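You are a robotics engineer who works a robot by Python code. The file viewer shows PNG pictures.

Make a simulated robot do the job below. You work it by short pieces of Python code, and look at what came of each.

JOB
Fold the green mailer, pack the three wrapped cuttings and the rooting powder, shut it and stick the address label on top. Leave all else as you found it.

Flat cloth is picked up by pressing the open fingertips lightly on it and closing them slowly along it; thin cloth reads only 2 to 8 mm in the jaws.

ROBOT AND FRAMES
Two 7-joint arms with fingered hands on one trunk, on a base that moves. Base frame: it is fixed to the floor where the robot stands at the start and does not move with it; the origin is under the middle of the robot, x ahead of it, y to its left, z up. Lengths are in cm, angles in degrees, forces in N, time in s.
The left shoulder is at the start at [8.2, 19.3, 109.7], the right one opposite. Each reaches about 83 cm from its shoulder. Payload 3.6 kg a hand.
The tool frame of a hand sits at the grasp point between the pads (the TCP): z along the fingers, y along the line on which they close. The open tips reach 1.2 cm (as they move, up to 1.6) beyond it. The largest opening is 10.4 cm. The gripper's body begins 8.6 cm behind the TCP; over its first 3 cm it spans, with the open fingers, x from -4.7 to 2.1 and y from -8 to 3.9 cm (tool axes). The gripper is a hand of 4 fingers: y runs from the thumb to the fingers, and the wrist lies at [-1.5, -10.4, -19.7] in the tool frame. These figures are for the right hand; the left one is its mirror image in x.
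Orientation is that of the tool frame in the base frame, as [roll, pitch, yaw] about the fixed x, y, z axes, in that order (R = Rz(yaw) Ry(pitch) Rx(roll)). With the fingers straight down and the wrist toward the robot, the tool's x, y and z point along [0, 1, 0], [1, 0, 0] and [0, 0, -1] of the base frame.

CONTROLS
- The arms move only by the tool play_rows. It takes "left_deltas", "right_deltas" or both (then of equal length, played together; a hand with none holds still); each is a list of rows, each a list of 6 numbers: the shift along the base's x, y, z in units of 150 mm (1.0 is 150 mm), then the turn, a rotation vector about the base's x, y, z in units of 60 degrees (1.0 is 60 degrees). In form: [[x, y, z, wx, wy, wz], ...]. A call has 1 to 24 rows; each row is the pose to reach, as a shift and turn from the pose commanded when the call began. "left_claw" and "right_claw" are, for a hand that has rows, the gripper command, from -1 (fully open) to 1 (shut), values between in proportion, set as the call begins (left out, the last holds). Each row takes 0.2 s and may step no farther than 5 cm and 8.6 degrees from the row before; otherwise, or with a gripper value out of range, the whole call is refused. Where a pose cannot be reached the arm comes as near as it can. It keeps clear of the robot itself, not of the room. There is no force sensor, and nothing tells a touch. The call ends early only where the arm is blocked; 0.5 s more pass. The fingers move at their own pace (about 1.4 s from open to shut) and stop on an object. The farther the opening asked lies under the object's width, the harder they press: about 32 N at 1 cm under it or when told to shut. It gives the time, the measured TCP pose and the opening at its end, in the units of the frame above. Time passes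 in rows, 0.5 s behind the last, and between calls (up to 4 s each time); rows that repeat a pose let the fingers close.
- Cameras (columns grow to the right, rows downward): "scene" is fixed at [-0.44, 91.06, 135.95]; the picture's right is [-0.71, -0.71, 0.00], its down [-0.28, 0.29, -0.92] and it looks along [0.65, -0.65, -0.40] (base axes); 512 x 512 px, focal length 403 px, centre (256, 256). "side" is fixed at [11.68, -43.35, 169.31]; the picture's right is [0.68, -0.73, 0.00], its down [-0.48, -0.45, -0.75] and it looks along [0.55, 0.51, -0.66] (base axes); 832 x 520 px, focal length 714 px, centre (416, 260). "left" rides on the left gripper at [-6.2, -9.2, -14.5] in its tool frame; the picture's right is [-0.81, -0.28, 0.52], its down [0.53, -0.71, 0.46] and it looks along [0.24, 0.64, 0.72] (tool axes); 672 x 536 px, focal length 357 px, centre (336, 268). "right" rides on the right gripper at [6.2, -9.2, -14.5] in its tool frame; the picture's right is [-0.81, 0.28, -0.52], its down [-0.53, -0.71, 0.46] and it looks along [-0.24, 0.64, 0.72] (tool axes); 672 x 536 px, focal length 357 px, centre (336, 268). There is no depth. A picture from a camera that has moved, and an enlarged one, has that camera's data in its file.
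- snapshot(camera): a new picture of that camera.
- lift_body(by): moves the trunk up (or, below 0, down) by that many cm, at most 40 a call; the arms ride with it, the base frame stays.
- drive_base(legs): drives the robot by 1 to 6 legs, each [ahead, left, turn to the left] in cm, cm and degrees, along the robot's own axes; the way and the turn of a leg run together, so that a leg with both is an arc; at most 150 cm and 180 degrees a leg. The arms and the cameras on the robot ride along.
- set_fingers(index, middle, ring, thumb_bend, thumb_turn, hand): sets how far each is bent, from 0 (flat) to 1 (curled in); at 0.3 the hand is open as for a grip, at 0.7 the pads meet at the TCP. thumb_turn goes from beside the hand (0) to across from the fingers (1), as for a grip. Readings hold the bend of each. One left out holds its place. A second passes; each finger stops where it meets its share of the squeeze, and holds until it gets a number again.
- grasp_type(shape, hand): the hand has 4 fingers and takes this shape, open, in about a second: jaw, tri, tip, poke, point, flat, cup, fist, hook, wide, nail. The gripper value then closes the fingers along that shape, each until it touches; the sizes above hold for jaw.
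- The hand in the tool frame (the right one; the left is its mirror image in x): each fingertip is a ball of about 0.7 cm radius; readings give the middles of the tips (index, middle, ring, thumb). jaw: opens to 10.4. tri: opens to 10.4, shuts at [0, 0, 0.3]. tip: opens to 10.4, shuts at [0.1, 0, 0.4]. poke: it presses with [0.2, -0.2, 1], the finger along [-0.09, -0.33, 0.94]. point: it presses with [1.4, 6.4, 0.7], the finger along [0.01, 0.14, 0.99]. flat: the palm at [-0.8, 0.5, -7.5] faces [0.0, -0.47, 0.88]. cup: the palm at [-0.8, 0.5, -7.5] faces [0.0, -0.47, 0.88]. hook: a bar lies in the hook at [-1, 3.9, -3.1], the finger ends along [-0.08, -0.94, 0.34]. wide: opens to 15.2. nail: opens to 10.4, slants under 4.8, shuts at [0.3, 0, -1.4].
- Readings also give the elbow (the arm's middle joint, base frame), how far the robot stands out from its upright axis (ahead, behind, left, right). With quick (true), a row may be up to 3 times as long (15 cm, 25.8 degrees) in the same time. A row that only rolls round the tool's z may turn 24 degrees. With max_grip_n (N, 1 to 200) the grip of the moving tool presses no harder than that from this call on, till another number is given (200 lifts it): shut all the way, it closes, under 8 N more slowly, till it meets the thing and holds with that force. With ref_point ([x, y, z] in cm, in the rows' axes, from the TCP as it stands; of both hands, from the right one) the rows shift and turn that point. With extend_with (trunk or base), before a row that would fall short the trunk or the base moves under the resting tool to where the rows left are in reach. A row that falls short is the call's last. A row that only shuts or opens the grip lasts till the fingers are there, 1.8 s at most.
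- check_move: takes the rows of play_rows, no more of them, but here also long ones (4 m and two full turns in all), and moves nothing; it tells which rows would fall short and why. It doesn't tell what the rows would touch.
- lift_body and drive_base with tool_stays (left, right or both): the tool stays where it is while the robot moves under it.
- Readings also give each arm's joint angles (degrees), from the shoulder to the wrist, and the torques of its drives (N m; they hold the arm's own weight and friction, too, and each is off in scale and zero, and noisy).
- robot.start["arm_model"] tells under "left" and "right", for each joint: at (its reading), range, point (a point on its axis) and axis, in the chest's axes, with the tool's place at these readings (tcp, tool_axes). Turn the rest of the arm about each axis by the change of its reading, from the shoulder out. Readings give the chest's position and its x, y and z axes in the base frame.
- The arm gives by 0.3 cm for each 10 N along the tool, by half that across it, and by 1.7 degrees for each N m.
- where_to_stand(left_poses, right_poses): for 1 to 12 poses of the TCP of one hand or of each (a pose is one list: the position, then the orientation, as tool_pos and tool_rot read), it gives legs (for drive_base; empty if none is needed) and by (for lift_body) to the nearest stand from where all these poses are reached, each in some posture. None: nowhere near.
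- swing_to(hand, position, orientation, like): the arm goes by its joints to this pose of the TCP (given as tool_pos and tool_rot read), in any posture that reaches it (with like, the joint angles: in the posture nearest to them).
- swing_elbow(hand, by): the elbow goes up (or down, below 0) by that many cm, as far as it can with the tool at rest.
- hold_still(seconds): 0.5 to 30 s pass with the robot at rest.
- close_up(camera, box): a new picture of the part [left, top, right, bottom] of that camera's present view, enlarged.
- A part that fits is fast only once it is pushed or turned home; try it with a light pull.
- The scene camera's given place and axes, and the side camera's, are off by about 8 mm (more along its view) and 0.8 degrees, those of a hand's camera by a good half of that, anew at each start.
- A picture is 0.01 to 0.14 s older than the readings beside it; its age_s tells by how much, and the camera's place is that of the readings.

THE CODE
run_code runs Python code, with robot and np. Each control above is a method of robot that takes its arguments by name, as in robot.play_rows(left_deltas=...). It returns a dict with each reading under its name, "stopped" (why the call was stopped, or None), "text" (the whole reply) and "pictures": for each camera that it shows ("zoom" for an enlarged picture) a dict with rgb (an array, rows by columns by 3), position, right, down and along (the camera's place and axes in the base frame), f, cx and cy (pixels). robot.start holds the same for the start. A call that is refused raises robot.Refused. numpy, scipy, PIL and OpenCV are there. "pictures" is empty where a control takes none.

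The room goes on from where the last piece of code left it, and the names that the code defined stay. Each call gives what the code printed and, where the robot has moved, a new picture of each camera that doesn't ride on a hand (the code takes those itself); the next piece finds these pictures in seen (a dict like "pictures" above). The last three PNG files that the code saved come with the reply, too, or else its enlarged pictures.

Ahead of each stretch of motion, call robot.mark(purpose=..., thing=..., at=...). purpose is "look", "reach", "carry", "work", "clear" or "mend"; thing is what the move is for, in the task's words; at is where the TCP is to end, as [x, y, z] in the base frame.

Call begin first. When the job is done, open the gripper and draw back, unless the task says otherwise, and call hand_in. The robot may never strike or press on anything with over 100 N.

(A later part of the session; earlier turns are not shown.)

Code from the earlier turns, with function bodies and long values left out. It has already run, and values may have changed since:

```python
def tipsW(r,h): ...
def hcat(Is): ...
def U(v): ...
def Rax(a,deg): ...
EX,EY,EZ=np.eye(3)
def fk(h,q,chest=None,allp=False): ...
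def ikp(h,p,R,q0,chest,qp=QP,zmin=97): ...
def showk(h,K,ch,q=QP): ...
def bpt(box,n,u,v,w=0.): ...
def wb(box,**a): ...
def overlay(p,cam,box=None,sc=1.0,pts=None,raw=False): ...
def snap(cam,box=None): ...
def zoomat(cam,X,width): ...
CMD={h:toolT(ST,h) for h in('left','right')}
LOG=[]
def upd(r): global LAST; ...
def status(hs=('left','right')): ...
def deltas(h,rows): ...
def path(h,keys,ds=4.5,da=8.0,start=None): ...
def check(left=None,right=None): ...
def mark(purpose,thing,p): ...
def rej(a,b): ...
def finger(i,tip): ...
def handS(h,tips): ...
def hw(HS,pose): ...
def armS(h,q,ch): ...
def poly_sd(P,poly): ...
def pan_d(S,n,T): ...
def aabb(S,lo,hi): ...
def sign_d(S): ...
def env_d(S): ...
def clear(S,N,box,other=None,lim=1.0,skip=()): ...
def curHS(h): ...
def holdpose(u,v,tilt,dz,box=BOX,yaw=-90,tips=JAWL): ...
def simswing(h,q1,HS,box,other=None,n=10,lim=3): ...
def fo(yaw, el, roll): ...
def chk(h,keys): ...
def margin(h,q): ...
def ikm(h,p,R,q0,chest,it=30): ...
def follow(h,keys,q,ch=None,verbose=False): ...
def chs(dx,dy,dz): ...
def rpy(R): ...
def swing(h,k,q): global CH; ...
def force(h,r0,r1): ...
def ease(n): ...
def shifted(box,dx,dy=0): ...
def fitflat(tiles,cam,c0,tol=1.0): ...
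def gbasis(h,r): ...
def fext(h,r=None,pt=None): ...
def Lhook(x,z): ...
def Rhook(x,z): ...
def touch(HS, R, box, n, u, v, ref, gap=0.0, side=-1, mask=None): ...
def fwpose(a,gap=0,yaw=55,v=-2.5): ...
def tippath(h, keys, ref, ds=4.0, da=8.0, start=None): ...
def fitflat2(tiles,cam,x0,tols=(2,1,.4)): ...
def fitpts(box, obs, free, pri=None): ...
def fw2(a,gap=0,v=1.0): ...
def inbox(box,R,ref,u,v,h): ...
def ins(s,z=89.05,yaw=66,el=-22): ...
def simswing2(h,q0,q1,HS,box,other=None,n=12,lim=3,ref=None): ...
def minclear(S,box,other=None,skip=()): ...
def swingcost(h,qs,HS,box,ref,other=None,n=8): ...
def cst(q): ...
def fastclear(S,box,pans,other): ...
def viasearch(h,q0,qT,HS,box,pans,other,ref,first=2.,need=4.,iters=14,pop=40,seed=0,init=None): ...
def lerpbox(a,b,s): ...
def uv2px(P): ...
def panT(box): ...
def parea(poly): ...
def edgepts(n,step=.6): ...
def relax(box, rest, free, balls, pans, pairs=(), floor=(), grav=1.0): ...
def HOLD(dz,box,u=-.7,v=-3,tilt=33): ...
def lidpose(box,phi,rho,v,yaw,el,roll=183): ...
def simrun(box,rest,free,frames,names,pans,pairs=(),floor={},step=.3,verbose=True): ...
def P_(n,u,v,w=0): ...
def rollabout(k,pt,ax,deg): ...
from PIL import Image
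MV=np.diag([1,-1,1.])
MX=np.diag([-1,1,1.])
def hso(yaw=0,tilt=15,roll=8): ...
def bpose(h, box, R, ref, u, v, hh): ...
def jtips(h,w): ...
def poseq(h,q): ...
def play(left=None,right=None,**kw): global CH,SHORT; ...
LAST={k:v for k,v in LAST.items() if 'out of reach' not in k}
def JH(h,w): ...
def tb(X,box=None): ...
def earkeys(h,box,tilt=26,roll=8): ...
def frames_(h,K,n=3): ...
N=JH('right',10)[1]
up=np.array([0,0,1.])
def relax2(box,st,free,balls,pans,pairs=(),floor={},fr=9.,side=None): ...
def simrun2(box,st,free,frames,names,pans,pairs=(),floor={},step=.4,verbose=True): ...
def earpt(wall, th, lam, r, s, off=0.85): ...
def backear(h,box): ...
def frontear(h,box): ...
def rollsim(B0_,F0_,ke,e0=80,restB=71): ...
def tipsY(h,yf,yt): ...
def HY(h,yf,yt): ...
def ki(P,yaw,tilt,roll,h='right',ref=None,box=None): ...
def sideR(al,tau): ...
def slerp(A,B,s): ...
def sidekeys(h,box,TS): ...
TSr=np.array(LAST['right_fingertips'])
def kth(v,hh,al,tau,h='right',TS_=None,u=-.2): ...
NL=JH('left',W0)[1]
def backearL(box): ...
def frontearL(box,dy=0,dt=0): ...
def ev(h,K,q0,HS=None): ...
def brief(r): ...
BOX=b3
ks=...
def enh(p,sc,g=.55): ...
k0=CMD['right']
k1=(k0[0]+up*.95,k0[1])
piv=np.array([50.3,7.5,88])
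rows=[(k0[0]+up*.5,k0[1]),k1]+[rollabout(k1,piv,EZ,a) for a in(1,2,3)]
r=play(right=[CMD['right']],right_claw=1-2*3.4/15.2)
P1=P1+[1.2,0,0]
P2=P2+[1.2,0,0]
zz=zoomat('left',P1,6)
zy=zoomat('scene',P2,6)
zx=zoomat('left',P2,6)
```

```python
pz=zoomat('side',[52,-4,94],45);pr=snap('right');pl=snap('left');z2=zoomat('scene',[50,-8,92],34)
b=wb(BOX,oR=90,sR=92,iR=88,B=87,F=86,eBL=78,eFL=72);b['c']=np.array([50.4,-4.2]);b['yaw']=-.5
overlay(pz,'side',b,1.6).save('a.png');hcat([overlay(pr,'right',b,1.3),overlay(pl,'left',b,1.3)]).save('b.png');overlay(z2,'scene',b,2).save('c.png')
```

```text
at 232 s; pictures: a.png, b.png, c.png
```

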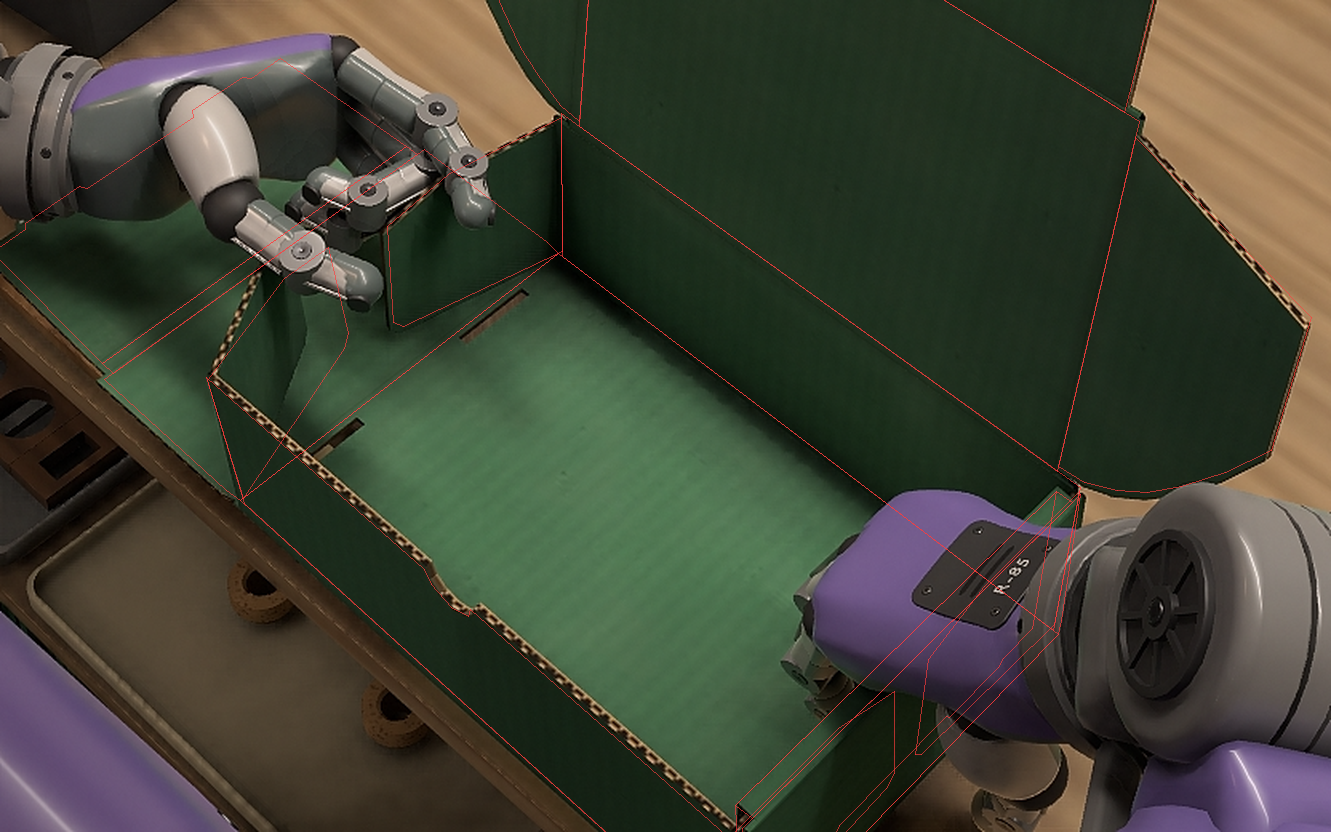

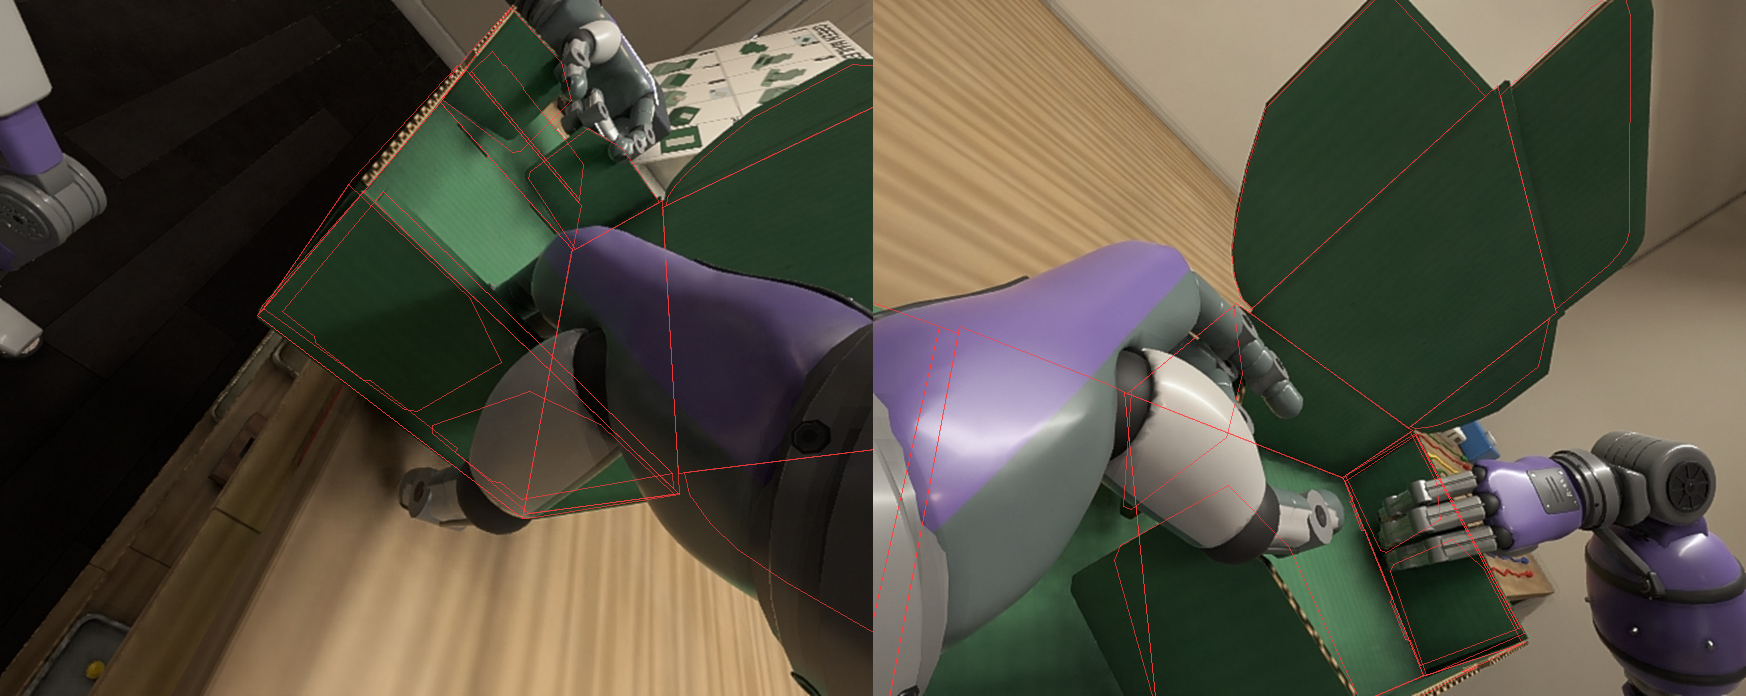

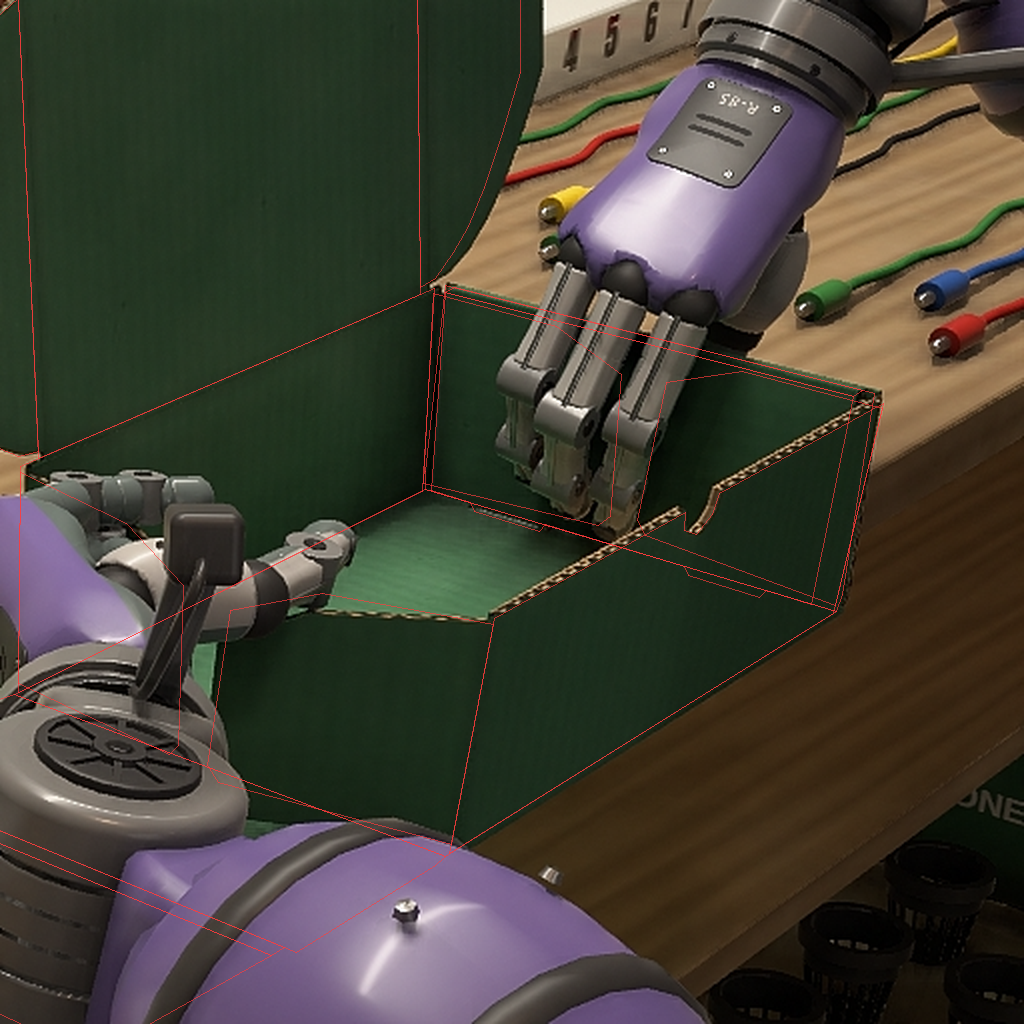

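```python
import inspect
BOX=wb(b,eFL=62,eBL=76)
ps={c:snap(c) for c in ['scene','side','left','right']}
overlay(ps['side'],'side',None,1.5).save('a.png')
hcat([enh(ps['left'],1,.7),enh(ps['right'],1,.7)]).save('b.png')
enh(ps['scene'],2,.8).save('c.png')
```

```text
at 232 s; pictures: a.png, b.png, c.png
```

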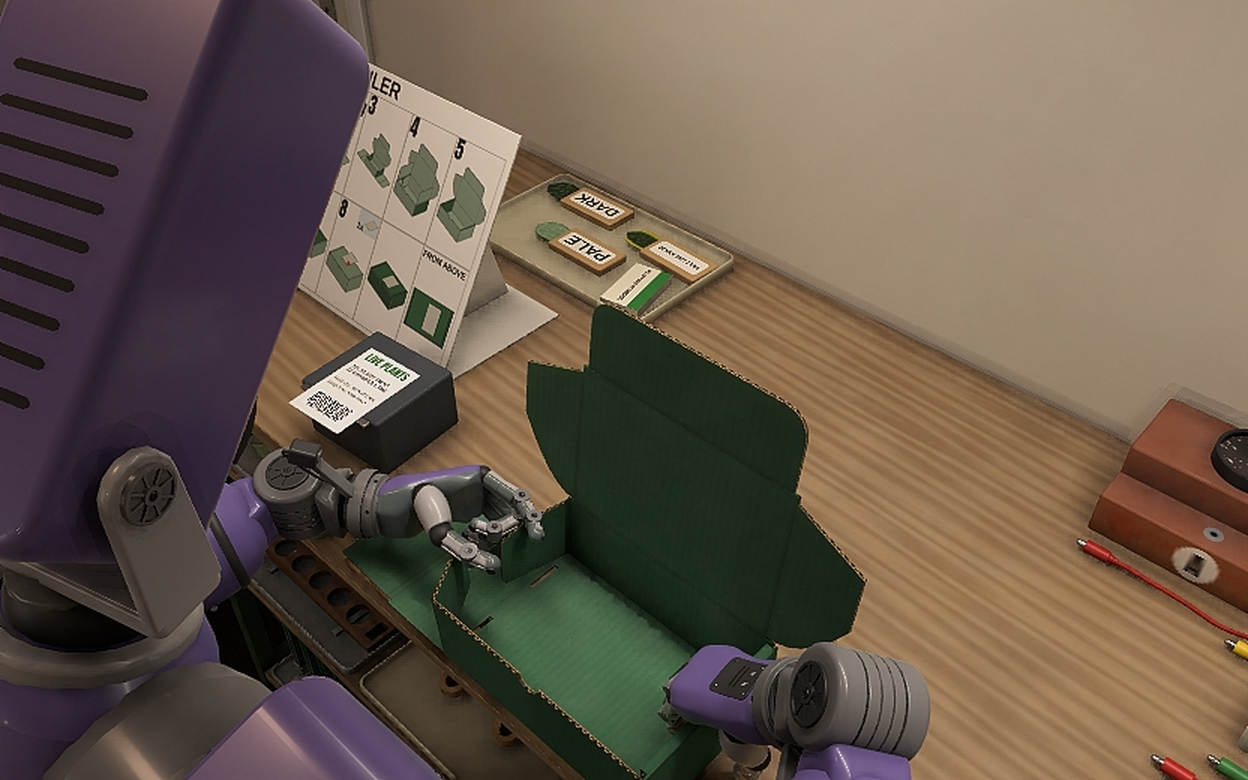

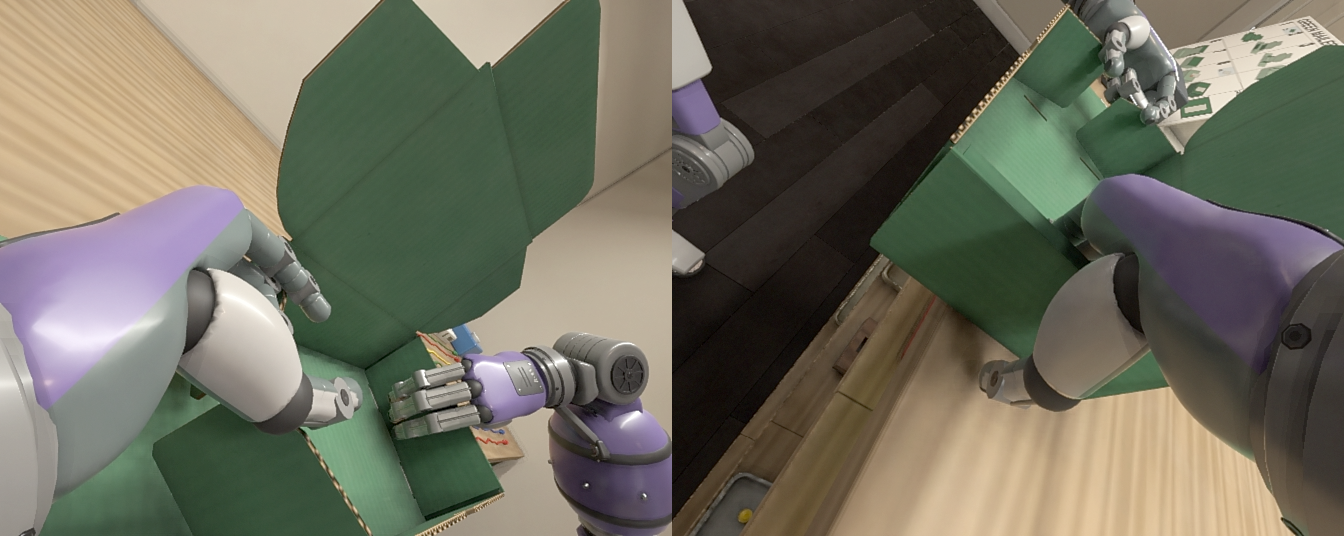

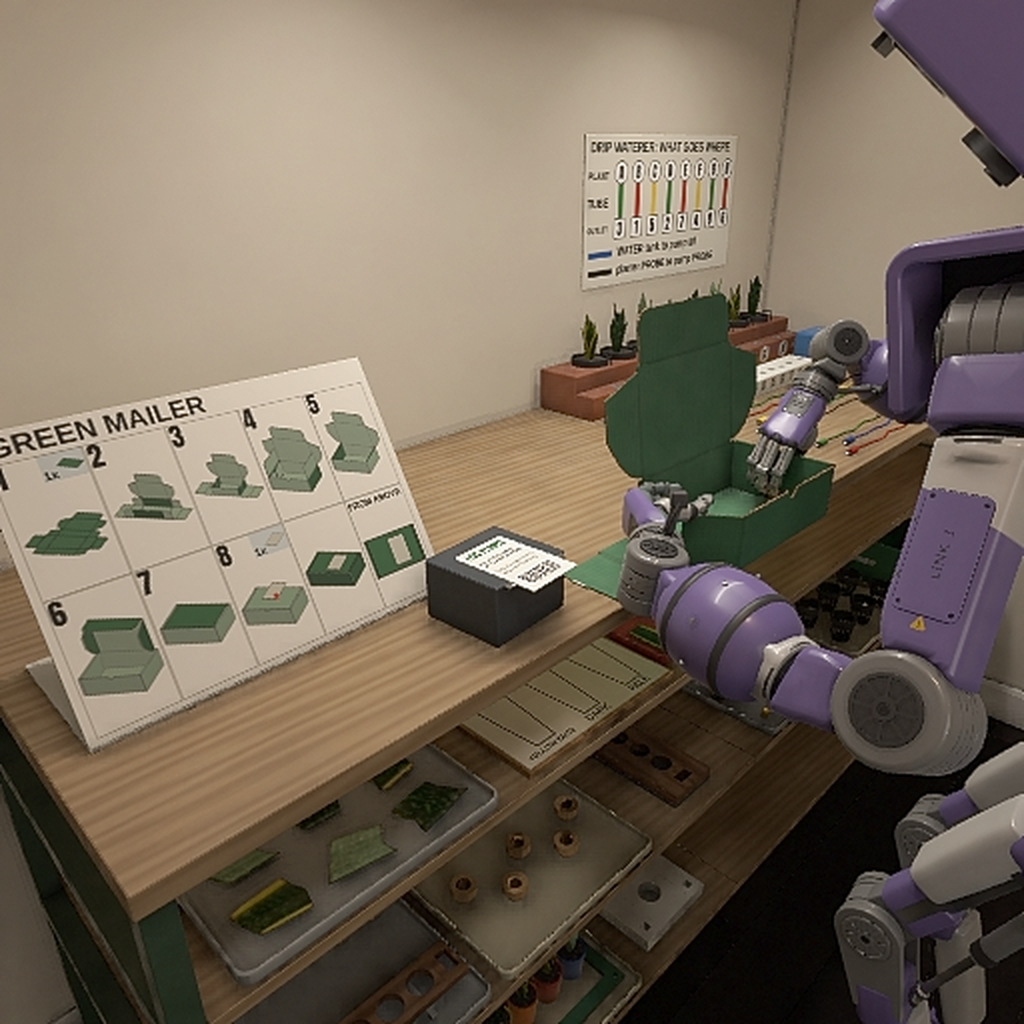

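```python
status()
print('TSr',TSr, 'MV',MV,'MX',MX)
print(tb(tipsW(LAST,'right')),tb(tipsW(LAST,'left')))
print(N,NL)
print([k for k in LAST.keys()])
T0=jtips('right',0);print(T0)
for al,tau in [(179,9),(175,9),(170,9)]:
    k=bpose('right',BOX,sideR(al,tau),[0,0,0],1.0,-2.5,1.2)
    print(al,tau,tb(k[0]+T0@k[1].T).round(2), clear(hw(JH('right',0),k),N,BOX,lim=4))
```

```text
left pos [50.91  7.17 96.07] dev [0.06 0.05 0.05] rot dev [ 0.18 -0.17  0.05] w 3.68 
   q [ 11.6  30.9  -2.4 110.3 112.6 -45.2   7.1] tau [ 5.49  5.15  4.95  5.44  0.68  0.13 -0.07] elb [13.05, 32.28, 95.43] 
   tips [[53.45, 6.58, 96.11], [50.83, 11.88, 95.44], [50.57, 12.87, 93.75], [48.34, 7.0, 96.08]]
right pos [ 50.54 -17.19  90.55] dev [-0.03 -0.12  0.13] rot dev [-0.11 -0.   -0.11] w 3.56 
   q [ 40.   38.3 -16.9 117.6  74.  -87.8 -55.5] tau [ 8.51  5.22  6.57  3.35  0.5   0.41 -0.09] elb [25.71, -41.16, 99.14] 
   tips [[49.87, -14.6, 90.06], [51.55, -14.61, 90.44], [53.15, -14.76, 91.07], [50.64, -19.54, 90.2]]
t 232.2 chest [14.01, -3.04, 122.91]
TSr [[ 0.62  5.29  0.42]
 [-1.12  5.31  0.43]
 [-2.66  5.3  -0.02]
 [ 0.35 -1.62  0.27]] MV [[ 1.  0.  0.]
 [ 0. -1.  0.]
 [ 0.  0.  1.]] MX [[-1.  0.  0.]
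 [ 0.  1.  0.]
 [ 0.  0.  1.]]
[[ -0.44 -10.4    2.04]
 [  1.24 -10.4    2.42]
 [  2.84 -10.54   3.05]
 [  0.37 -15.34   2.18]] [[ 2.95 10.81  8.09]
 [ 0.29 16.09  7.42]
 [ 0.02 17.07  5.73]
 [-2.16 11.19  8.06]]
['idx0', 'idx1', 'idx2', 'idxT', 'idxs0', 'idxs0', 'idxs0', 'idxs1', 'idxs1', 'idxs2', 'mid0', 'mid1', 'mid2', 'midT', 'mids0', 'mids0', 'mids0', 'mids1', 'mids1', 'mids2', 'ring0', 'ring1', 'ring2', 'ringT', 'rings0', 'rings0', 'rings0', 'rings1', 'rings1', 'rings2', 'th0', 'th1', 'th2', 'thT', 'ths0', 'ths0', 'ths0', 'ths1', 'ths1', 'ths2', 'palm', 'palm', 'palm', 'palm', 'palm', 'palm', 'palm', 'palm', 'palm', 'palm', 'palm', 'palm', 'palm', 'palm', 'palm', 'palm', 'palm', 'palm', 'palm', 'palm', 'wrist', 'wrist', 'wrist', 'cam'] ['idx0', 'idx1', 'idx2', 'idxT', 'idxs0', 'idxs0', 'idxs0', 'idxs1', 'idxs1', 'idxs2', 'mid0', 'mid1', 'mid2', 'midT', 'mids0', 'mids0', 'mids0', 'mids1', 'mids1', 'mids2', 'ring0', 'ring1', 'ring2', 'ringT', 'rings0', 'rings0', 'rings0', 'rings1', 'rings1', 'rings2', 'th0', 'th1', 'th2', 'thT', 'ths0', 'ths0', 'ths0', 'ths1', 'ths1', 'ths2', 'palm', 'palm', 'palm', 'palm', 'palm', 'palm', 'palm', 'palm', 'palm', 'palm', 'palm', 'palm', 'palm', 'palm', 'palm', 'palm', 'palm', 'palm', 'palm', 'palm', 'wrist', 'wrist', 'wrist', 'cam']
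['stopped', 'text', 't', 'left_tool_pos', 'left_tool_rot', 'left_grip_width', 'left_shape', 'left_bend', 'left_fingertips', 'left_joint angles', 'left_joint torques', 'left_elbow', 'right_tool_pos', 'right_tool_rot', 'right_grip_width', 'right_shape', 'right_bend', 'right_fingertips', 'right_joint angles', 'right_joint torques', 'right_elbow', 'trunk travel left (down, up)', 'robot x, y, heading', 'stands out', 'chest position', 'chest axes', 'pictures', 'arm_model', "left joints allow a turn about the tool's z of", "right joints allow a turn about the tool's z of"]
[[ 0.6   0.7   0.4 ]
 [-1.1   0.7   0.4 ]
 [-2.7   0.71 -0.03]
 [ 0.   -0.71  0.28]]
179 9 [[ 0.47 -1.79  0.82]
 [ 2.15 -1.8   1.09]
 [ 3.66 -1.8   1.76]
 [ 1.04 -3.21  1.02]] table:0.12(idxT) base:-0.08(idxT) B:3.49(ringT) sR:3.88(wrist) iR:3.93(wrist)
175 9 [[ 0.47 -1.76  0.87]
 [ 2.15 -1.78  1.14]
 [ 3.66 -1.83  1.81]
 [ 1.04 -3.18  0.97]] table:0.17(idxT) base:-0.03(idxT) B:3.49(ringT) oR:3.39(wrist) sR:3.11(wrist) iR:3.17(wrist)
170 9 [[ 0.47 -1.73  0.94]
 [ 2.15 -1.77  1.2 ]
 [ 3.66 -1.88  1.87]
 [ 1.04 -3.15  0.91]] table:0.19(thT) base:-0.01(thT) F:3.64(cam) B:3.50(ringT) eFR:3.62(wrist) eBR:3.39(wrist) oR:2.40(wrist) sR:2.18(wrist) iR:2.26(wrist)
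at 232 s; pictures: none, as the robot has not moved
```

```python
def earang(S,box,n):
    for a in np.arange(179,40,-1.):
        d=pan_d(S,n,panT(wb(box,**{n:a})))[0]
        if d.min()<0: return a+1,N[d.argmin()]
    return None
for w in (9.0,9.5):
  for tilt in (15,):
    for v in (15.9,13,11,9,8,7,6.5):
        k=bpose('left',BOX,hso(0,tilt,0),[0,0,0],-0.15,-v,4.5);S=hw(JH('left',w),k)
        print(w,tilt,v,earang(S,BOX,'eFL'),earang(S,BOX,'eBL'),clear(np.vstack([S]),N,BOX,lim=1.0,skip=('eFL','eBL')))
```

```text
9.0 15 15.9 (np.float64(50.0), 'thT') (np.float64(55.0), 'idxT') oL:0.93(ringT)
9.0 15 13 (np.float64(97.0), 'thT') (np.float64(100.0), 'idxT') oL:0.93(ringT)
9.0 15 11 (np.float64(134.0), 'thT') (np.float64(133.0), 'idxT') base:0.93(ringT)
9.0 15 9 (np.float64(153.0), 'thT') (np.float64(150.0), 'idxT') base:0.93(ringT)
9.0 15 8 (np.float64(158.0), 'thT') (np.float64(155.0), 'idxT') base:0.93(ringT)
9.0 15 7 (np.float64(162.0), 'thT') (np.float64(159.0), 'idxT') base:0.93(ringT)
9.0 15 6.5 (np.float64(163.0), 'thT') (np.float64(161.0), 'idxT') base:0.93(ringT)
9.5 15 15.9 (np.float64(47.0), 'thT') (np.float64(52.0), 'idxT') oL:0.94(ringT)
9.5 15 13 (np.float64(96.0), 'thT') (np.float64(99.0), 'idxT') oL:0.94(ringT)
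9.5 15 11 (np.float64(136.0), 'thT') (np.float64(134.0), 'idxT') base:0.94(ringT)
9.5 15 9 (np.float64(155.0), 'thT') (np.float64(152.0), 'idxT') base:0.94(ringT)
9.5 15 8 (np.float64(160.0), 'thT') (np.float64(157.0), 'idxT') base:0.94(ringT)
9.5 15 7 (np.float64(164.0), 'thT') (np.float64(161.0), 'idxT') base:0.94(ringT)
9.5 15 6.5 (np.float64(165.0), 'thT') (np.float64(163.0), 'mid2') base:0.94(ringT)
at 232 s; pictures: none, as the robot has not moved
```

```python
Rr=CMD['right'][1]
def rk(u,v,hh,R=None): return (bpt(BOX,'base',u,v,hh-.1),Rr if R is None else R)
print(tb(CMD['right'][0]))
Rp=Rax(EZ,BOX['yaw'])@sideR(179,5)
k1=rk(0,-12.6,10.3,Rp);k2=rk(0,-11.95,10.0,Rp);k3=rk(0,-11.95,8.45,Rp)
for k in (k1,k2,k3): print(clear(hw(JH('right',0 if k is not k1 else 3.5),k),N,BOX,lim=1.5))
print(chk('right',[k1,k2,k3]))
mark('work','right inner wall: press its top down',k3[0])
r=play(right=path('right',[k1],ds=3.5))
r=play(right=path('right',[(*k2,3),(*k3,3)]),right_claw=1.0)
print(fext('right')[0]);status(('right',));print(r['text'][:300])
hcat([enh(snap('left'),1,.7),enh(snap('right'),1,.7)]).save('b.png')
```

```text
[[  0.29 -12.87   2.4 ]]
sR:1.37(idxT) iR:1.38(idxT)
oR:1.06(thT) sR:0.87(idxT) iR:0.95(idxT)
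eFR:0.91(idxT) eBR:0.81(ringT) oR:-0.35(thT) sR:-0.34(idxT) iR:-0.43(idxT)
every row is in reach
[-0.76  0.09 14.1 ]
right pos [ 50.28 -16.06  96.77] dev [-0.02  0.09  0.3 ] rot dev [ 0.19 -0.2   0.  ] w 0.0 
   q [ 49.5  36.9 -16.7 120.3  79.  -96.2 -42.7] tau [ 6.69  6.21  3.52  1.42 -0.42 -0.35 -0.14] elb [29.56, -40.24, 100.95] 
   tips [[49.68, -15.57, 96.25], [51.38, -15.42, 96.46], [52.95, -15.7, 97.04], [50.25, -17.08, 96.5]]
t 235.0 chest [13.96, -3.01, 122.89]
t: 235.0
left_tool_pos: [50.86, 7.18, 96.07]
left_tool_rot: [173.3, 87.8, 79.4]
left_grip_width: 3.71
left_shape: tip
left_bend: [0.56, 0.93, 0.95, 0.56, 1.0]
left_fingertips: [[-0.05, 2.57, 0.41], [0.81, -0.4, -4.67], [2.53, -0.73, -5.57], [-0.03, -2.55, 0.34]]
left_joint angles: [11.6, 30.9, -2.4,
at 235 s; pictures: scene, side, b.png
```

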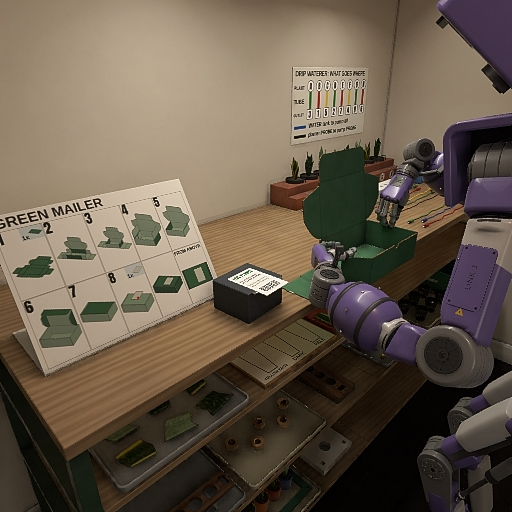

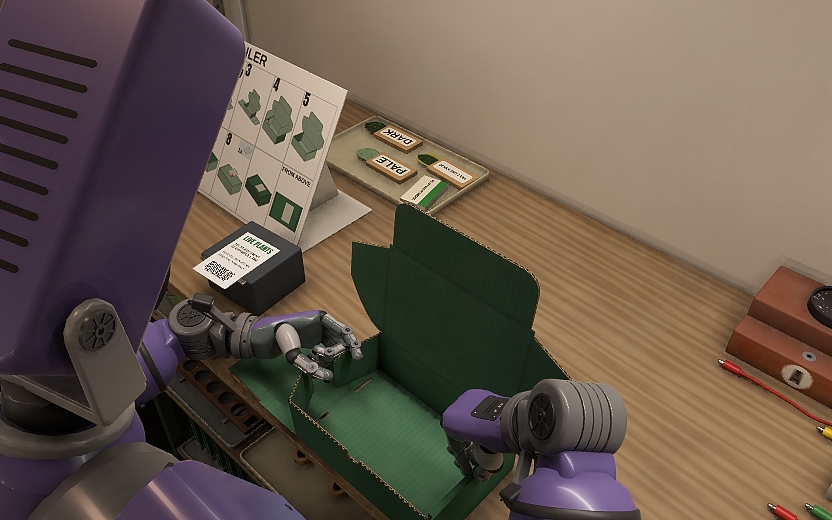

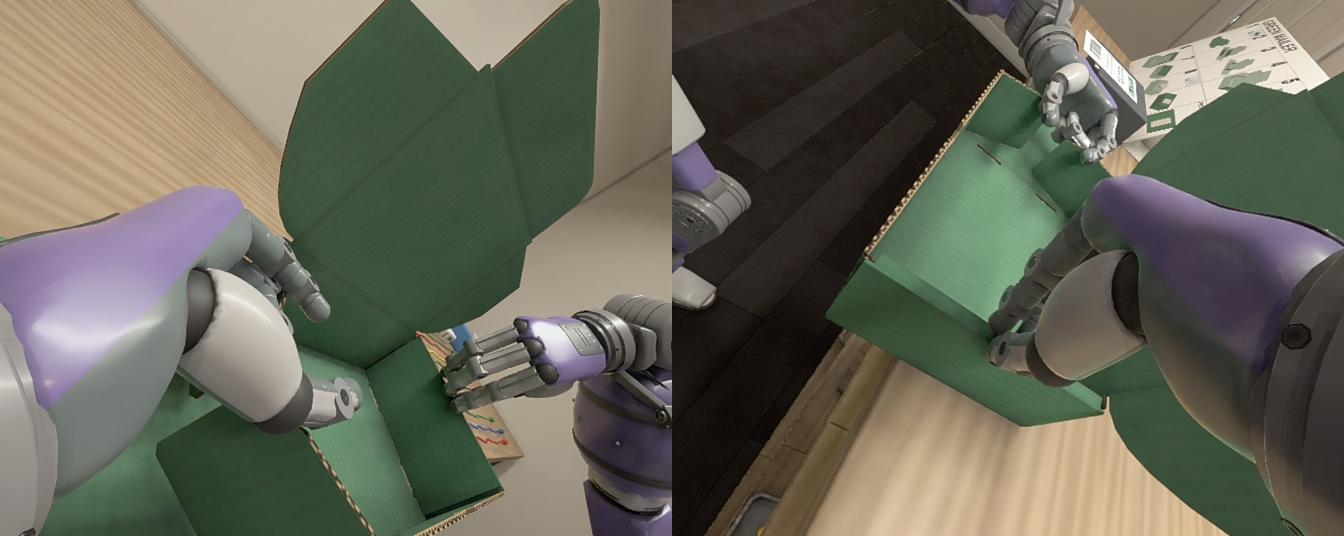

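```python
Rh=Rax(EZ,BOX['yaw'])@sideR(177,5)
KR=[rk(0,-11.6,10.4,Rp),rk(.3,-8.0,10.0,Rp),rk(.6,-4.0,6.0,Rh),rk(.8,-2.5,2.0,Rh),(*rk(.8,-2.5,.55,Rh),2)]
for k in KR: print(clear(hw(JH('right',0),k),N,BOX,lim=1.5))
def lk(R,u,v,hh): return bpose('left',BOX,R,[0,0,0],u,-v,hh-.1)
print(tb(CMD['left'][0]))
KL=[lk(hso(3,2,0),.4,11.4,9.8),lk(hso(2,6,0),.1,15.0,9.6),lk(hso(0,12,0),-.15,17.3,7.5),lk(hso(0,15,0),-.15,17.4,4.5)]
Q=ev('left',KL,LAST['left_joint angles'],curHS('left'))
for k in path('left',KL,ds=2): print(clear(hw(curHS('left'),k),N,wb(BOX,eFL=66,eBL=76),lim=1.5))
print(chk('right',KR),chk('left',KL))
```

```text
oR:1.44(thT) sR:1.34(thT) iR:1.42(idxT)


table:0.89(idxT) base:0.69(idxT)
table:-0.56(idxT) base:-0.70(idxT)
[[ 0.35 11.32  8.  ]]
 q2 [33 37 39 38] 
 q5 [112 113 111 109] 
 q6 [-43 -45 -45 -45] 
 clr [3.4 2.8 2.1 2.1] 0.0
eFL:1.46(ring2) eBL:0.80(ring1)


eFL:1.20(thT)

eFL:1.46(thT)

every row is in reach every row is in reach
at 235 s; pictures: scene, side
```

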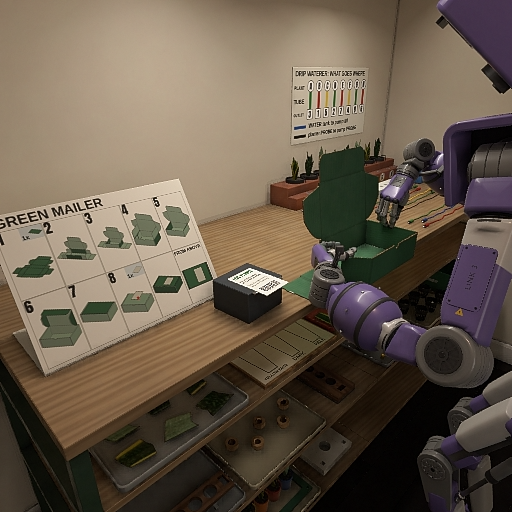

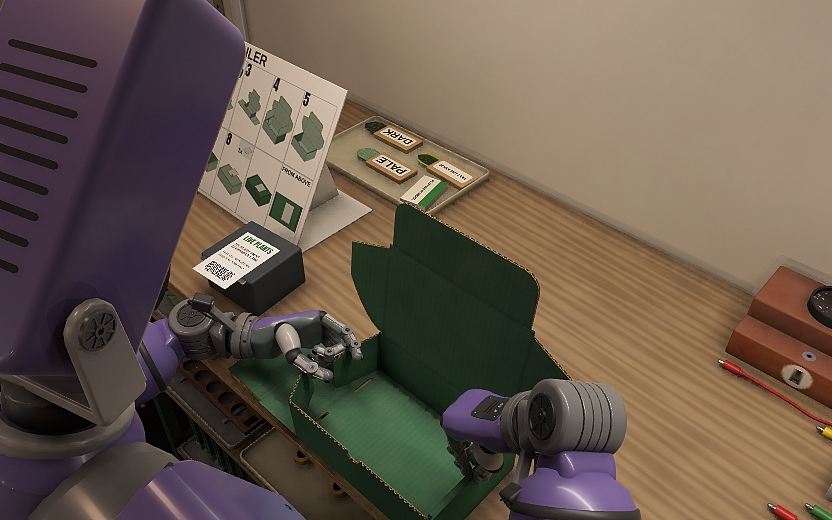

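```python
mark('reach','mailer floor (hold) and left ears',KR[-1][0])
r=play(right=path('right',KR),left=path('left',KL,ds=3.0))
print(fext('right')[0],fext('left')[0])
r=upd(robot.grasp_type(shape='jaw',hand='left'))
status()
ps={c:snap(c) for c in ['side','left','right']}
hcat([overlay(ps['left'],'left',BOX),overlay(ps['right'],'right',BOX)]).save('b.png')
z=zoomat('side',bpt(BOX,'base',0,6,4),42);overlay(z,'side',BOX,1.4).save('a.png')
```

```text
[-3.64 -1.04 23.17] [ 2.34 -4.04 -0.37]
left pos [50.46 12.97 92.59] dev [ 0.06 -0.23  0.07] rot dev [-0.   -0.08 -0.01] w 9.62 
   q [  6.3  38.    3.3 110.  108.9 -44.6   4.9] tau [ 5.48  6.93  6.53  5.74  0.92  0.25 -0.1 ] elb [11.34, 35.69, 97.85] 
   tips [[56.08, 12.49, 92.93], [55.84, 12.71, 91.52], [55.87, 13.6, 89.93], [44.57, 12.89, 92.55]]
right pos [51.1  -6.36 89.41] dev [-0.08  0.35  0.84] rot dev [ 0.38 -0.31  0.1 ] w 0.0 
   q [ 47.1  25.5 -30.2 113.3  63.7 -85.4 -44.1] tau [ 4.06  5.39  1.39 -0.04 -1.35 -0.8  -0.28] elb [29.72, -34.13, 96.9] 
   tips [[50.51, -6.69, 89.13], [52.27, -5.98, 89.16], [53.81, -6.51, 89.78], [51.44, -6.33, 89.55]]
t 238.6 chest [13.79, -3.02, 123.18]
at 239 s; pictures: scene, side, b.png, a.png
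```

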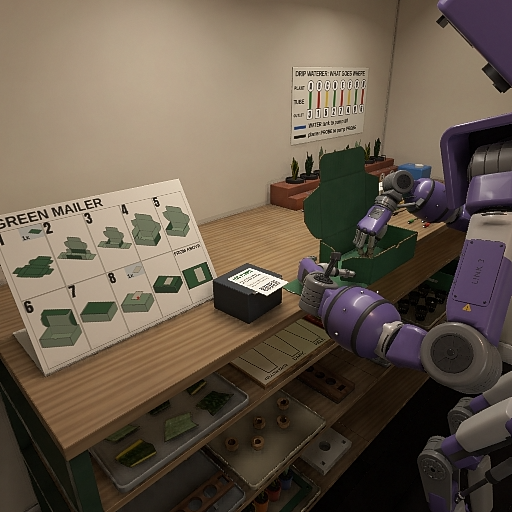

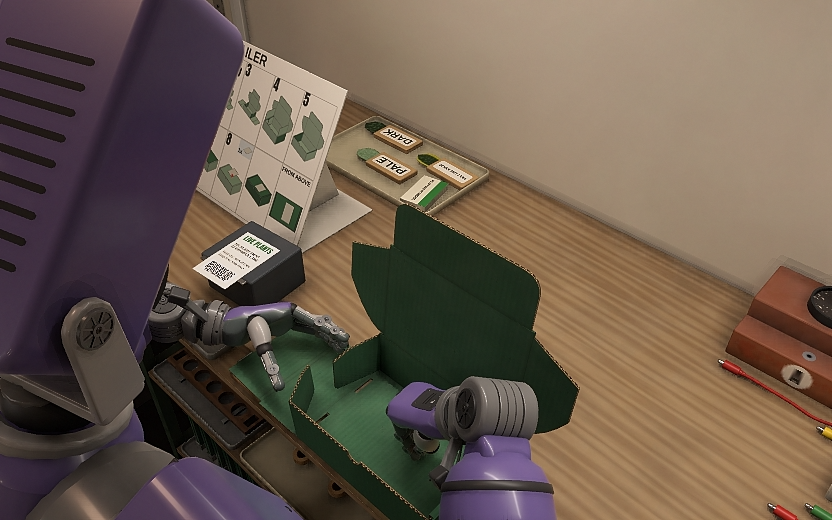

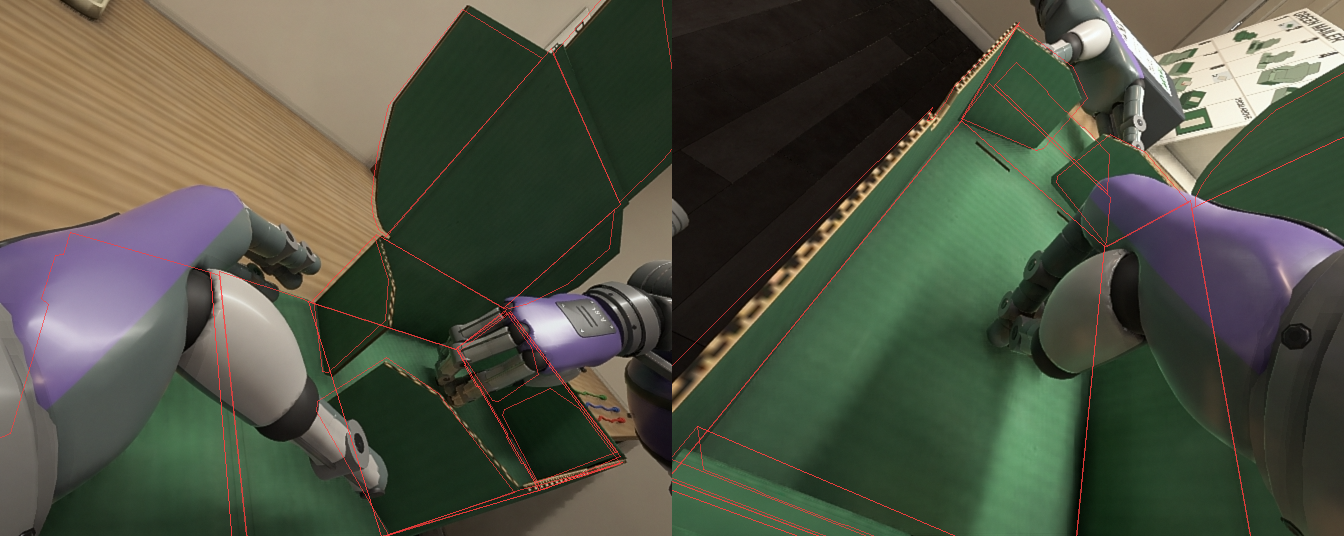

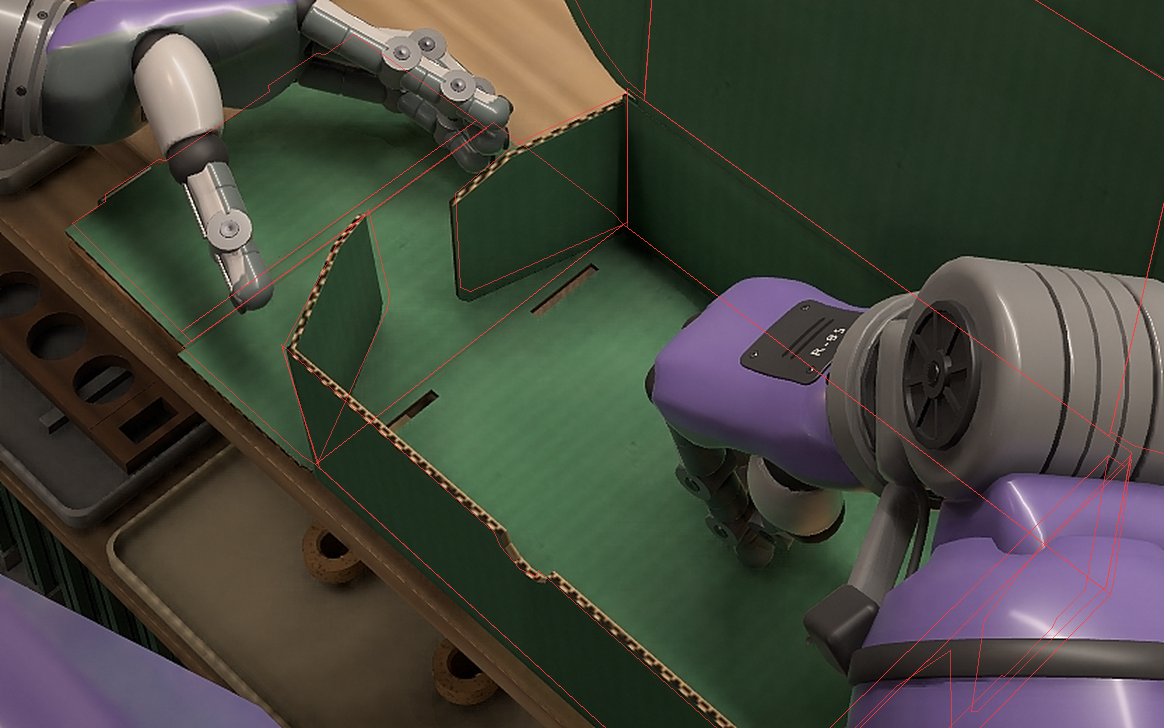

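```python
Re=hso(0,15,0)
KL=[lk(Re,-.1,13.0,4.5),lk(Re,-.1,6.5,4.5)]
print(chk('left',KL));print(clear(hw(JH('left',9.2),KL[-1]),N,BOX,hw(curHS('right'),CMD['right']),lim=3))
mark('work','left ears: fold in',KL[-1][0])
r=play(left=path('left',KL,ds=2.2),left_claw=1-2*9.2/10.4)
print(fext('right')[0],fext('left')[0]);status(('left',))
z=zoomat('side',bpt(BOX,'base',0,6,4),42);overlay(z,'side',wb(BOX,eFL=162,eBL=160),1.4).save('a.png')
hcat([overlay(snap('left'),'left',wb(BOX,eFL=162,eBL=160)),overlay(snap('right'),'right',wb(BOX,eFL=162,eBL=160))]).save('b.png')
```

```text
every row is in reach
table:1.04(ringT) base:0.84(ringT) F:1.87(thT) B:1.38(mid2) eFL:-1.26(ths0) eBL:-0.75(mids0) oL:1.75(ring1) sL:2.67(wrist) iL:2.71(wrist)
[ 0.26 -0.29 22.34] [ 0.92 -2.81  1.64]
left pos [50.36  2.46 92.59] dev [0.   0.16 0.07] rot dev [-0.1   0.03  0.  ] w 9.14 
   q [ 11.8  33.5 -13.4 117.5  85.7 -32.3  22.6] tau [ 5.8   4.92  5.03  5.99  0.44  0.4  -0.12] elb [13.29, 33.01, 96.17] 
   tips [[55.56, 1.84, 93.08], [55.47, 2.38, 91.36], [55.81, 3.05, 89.93], [45.15, 2.18, 92.43]]
t 241.1 chest [13.83, -3.0, 123.18]
at 241 s; pictures: scene, side, a.png, b.png
```

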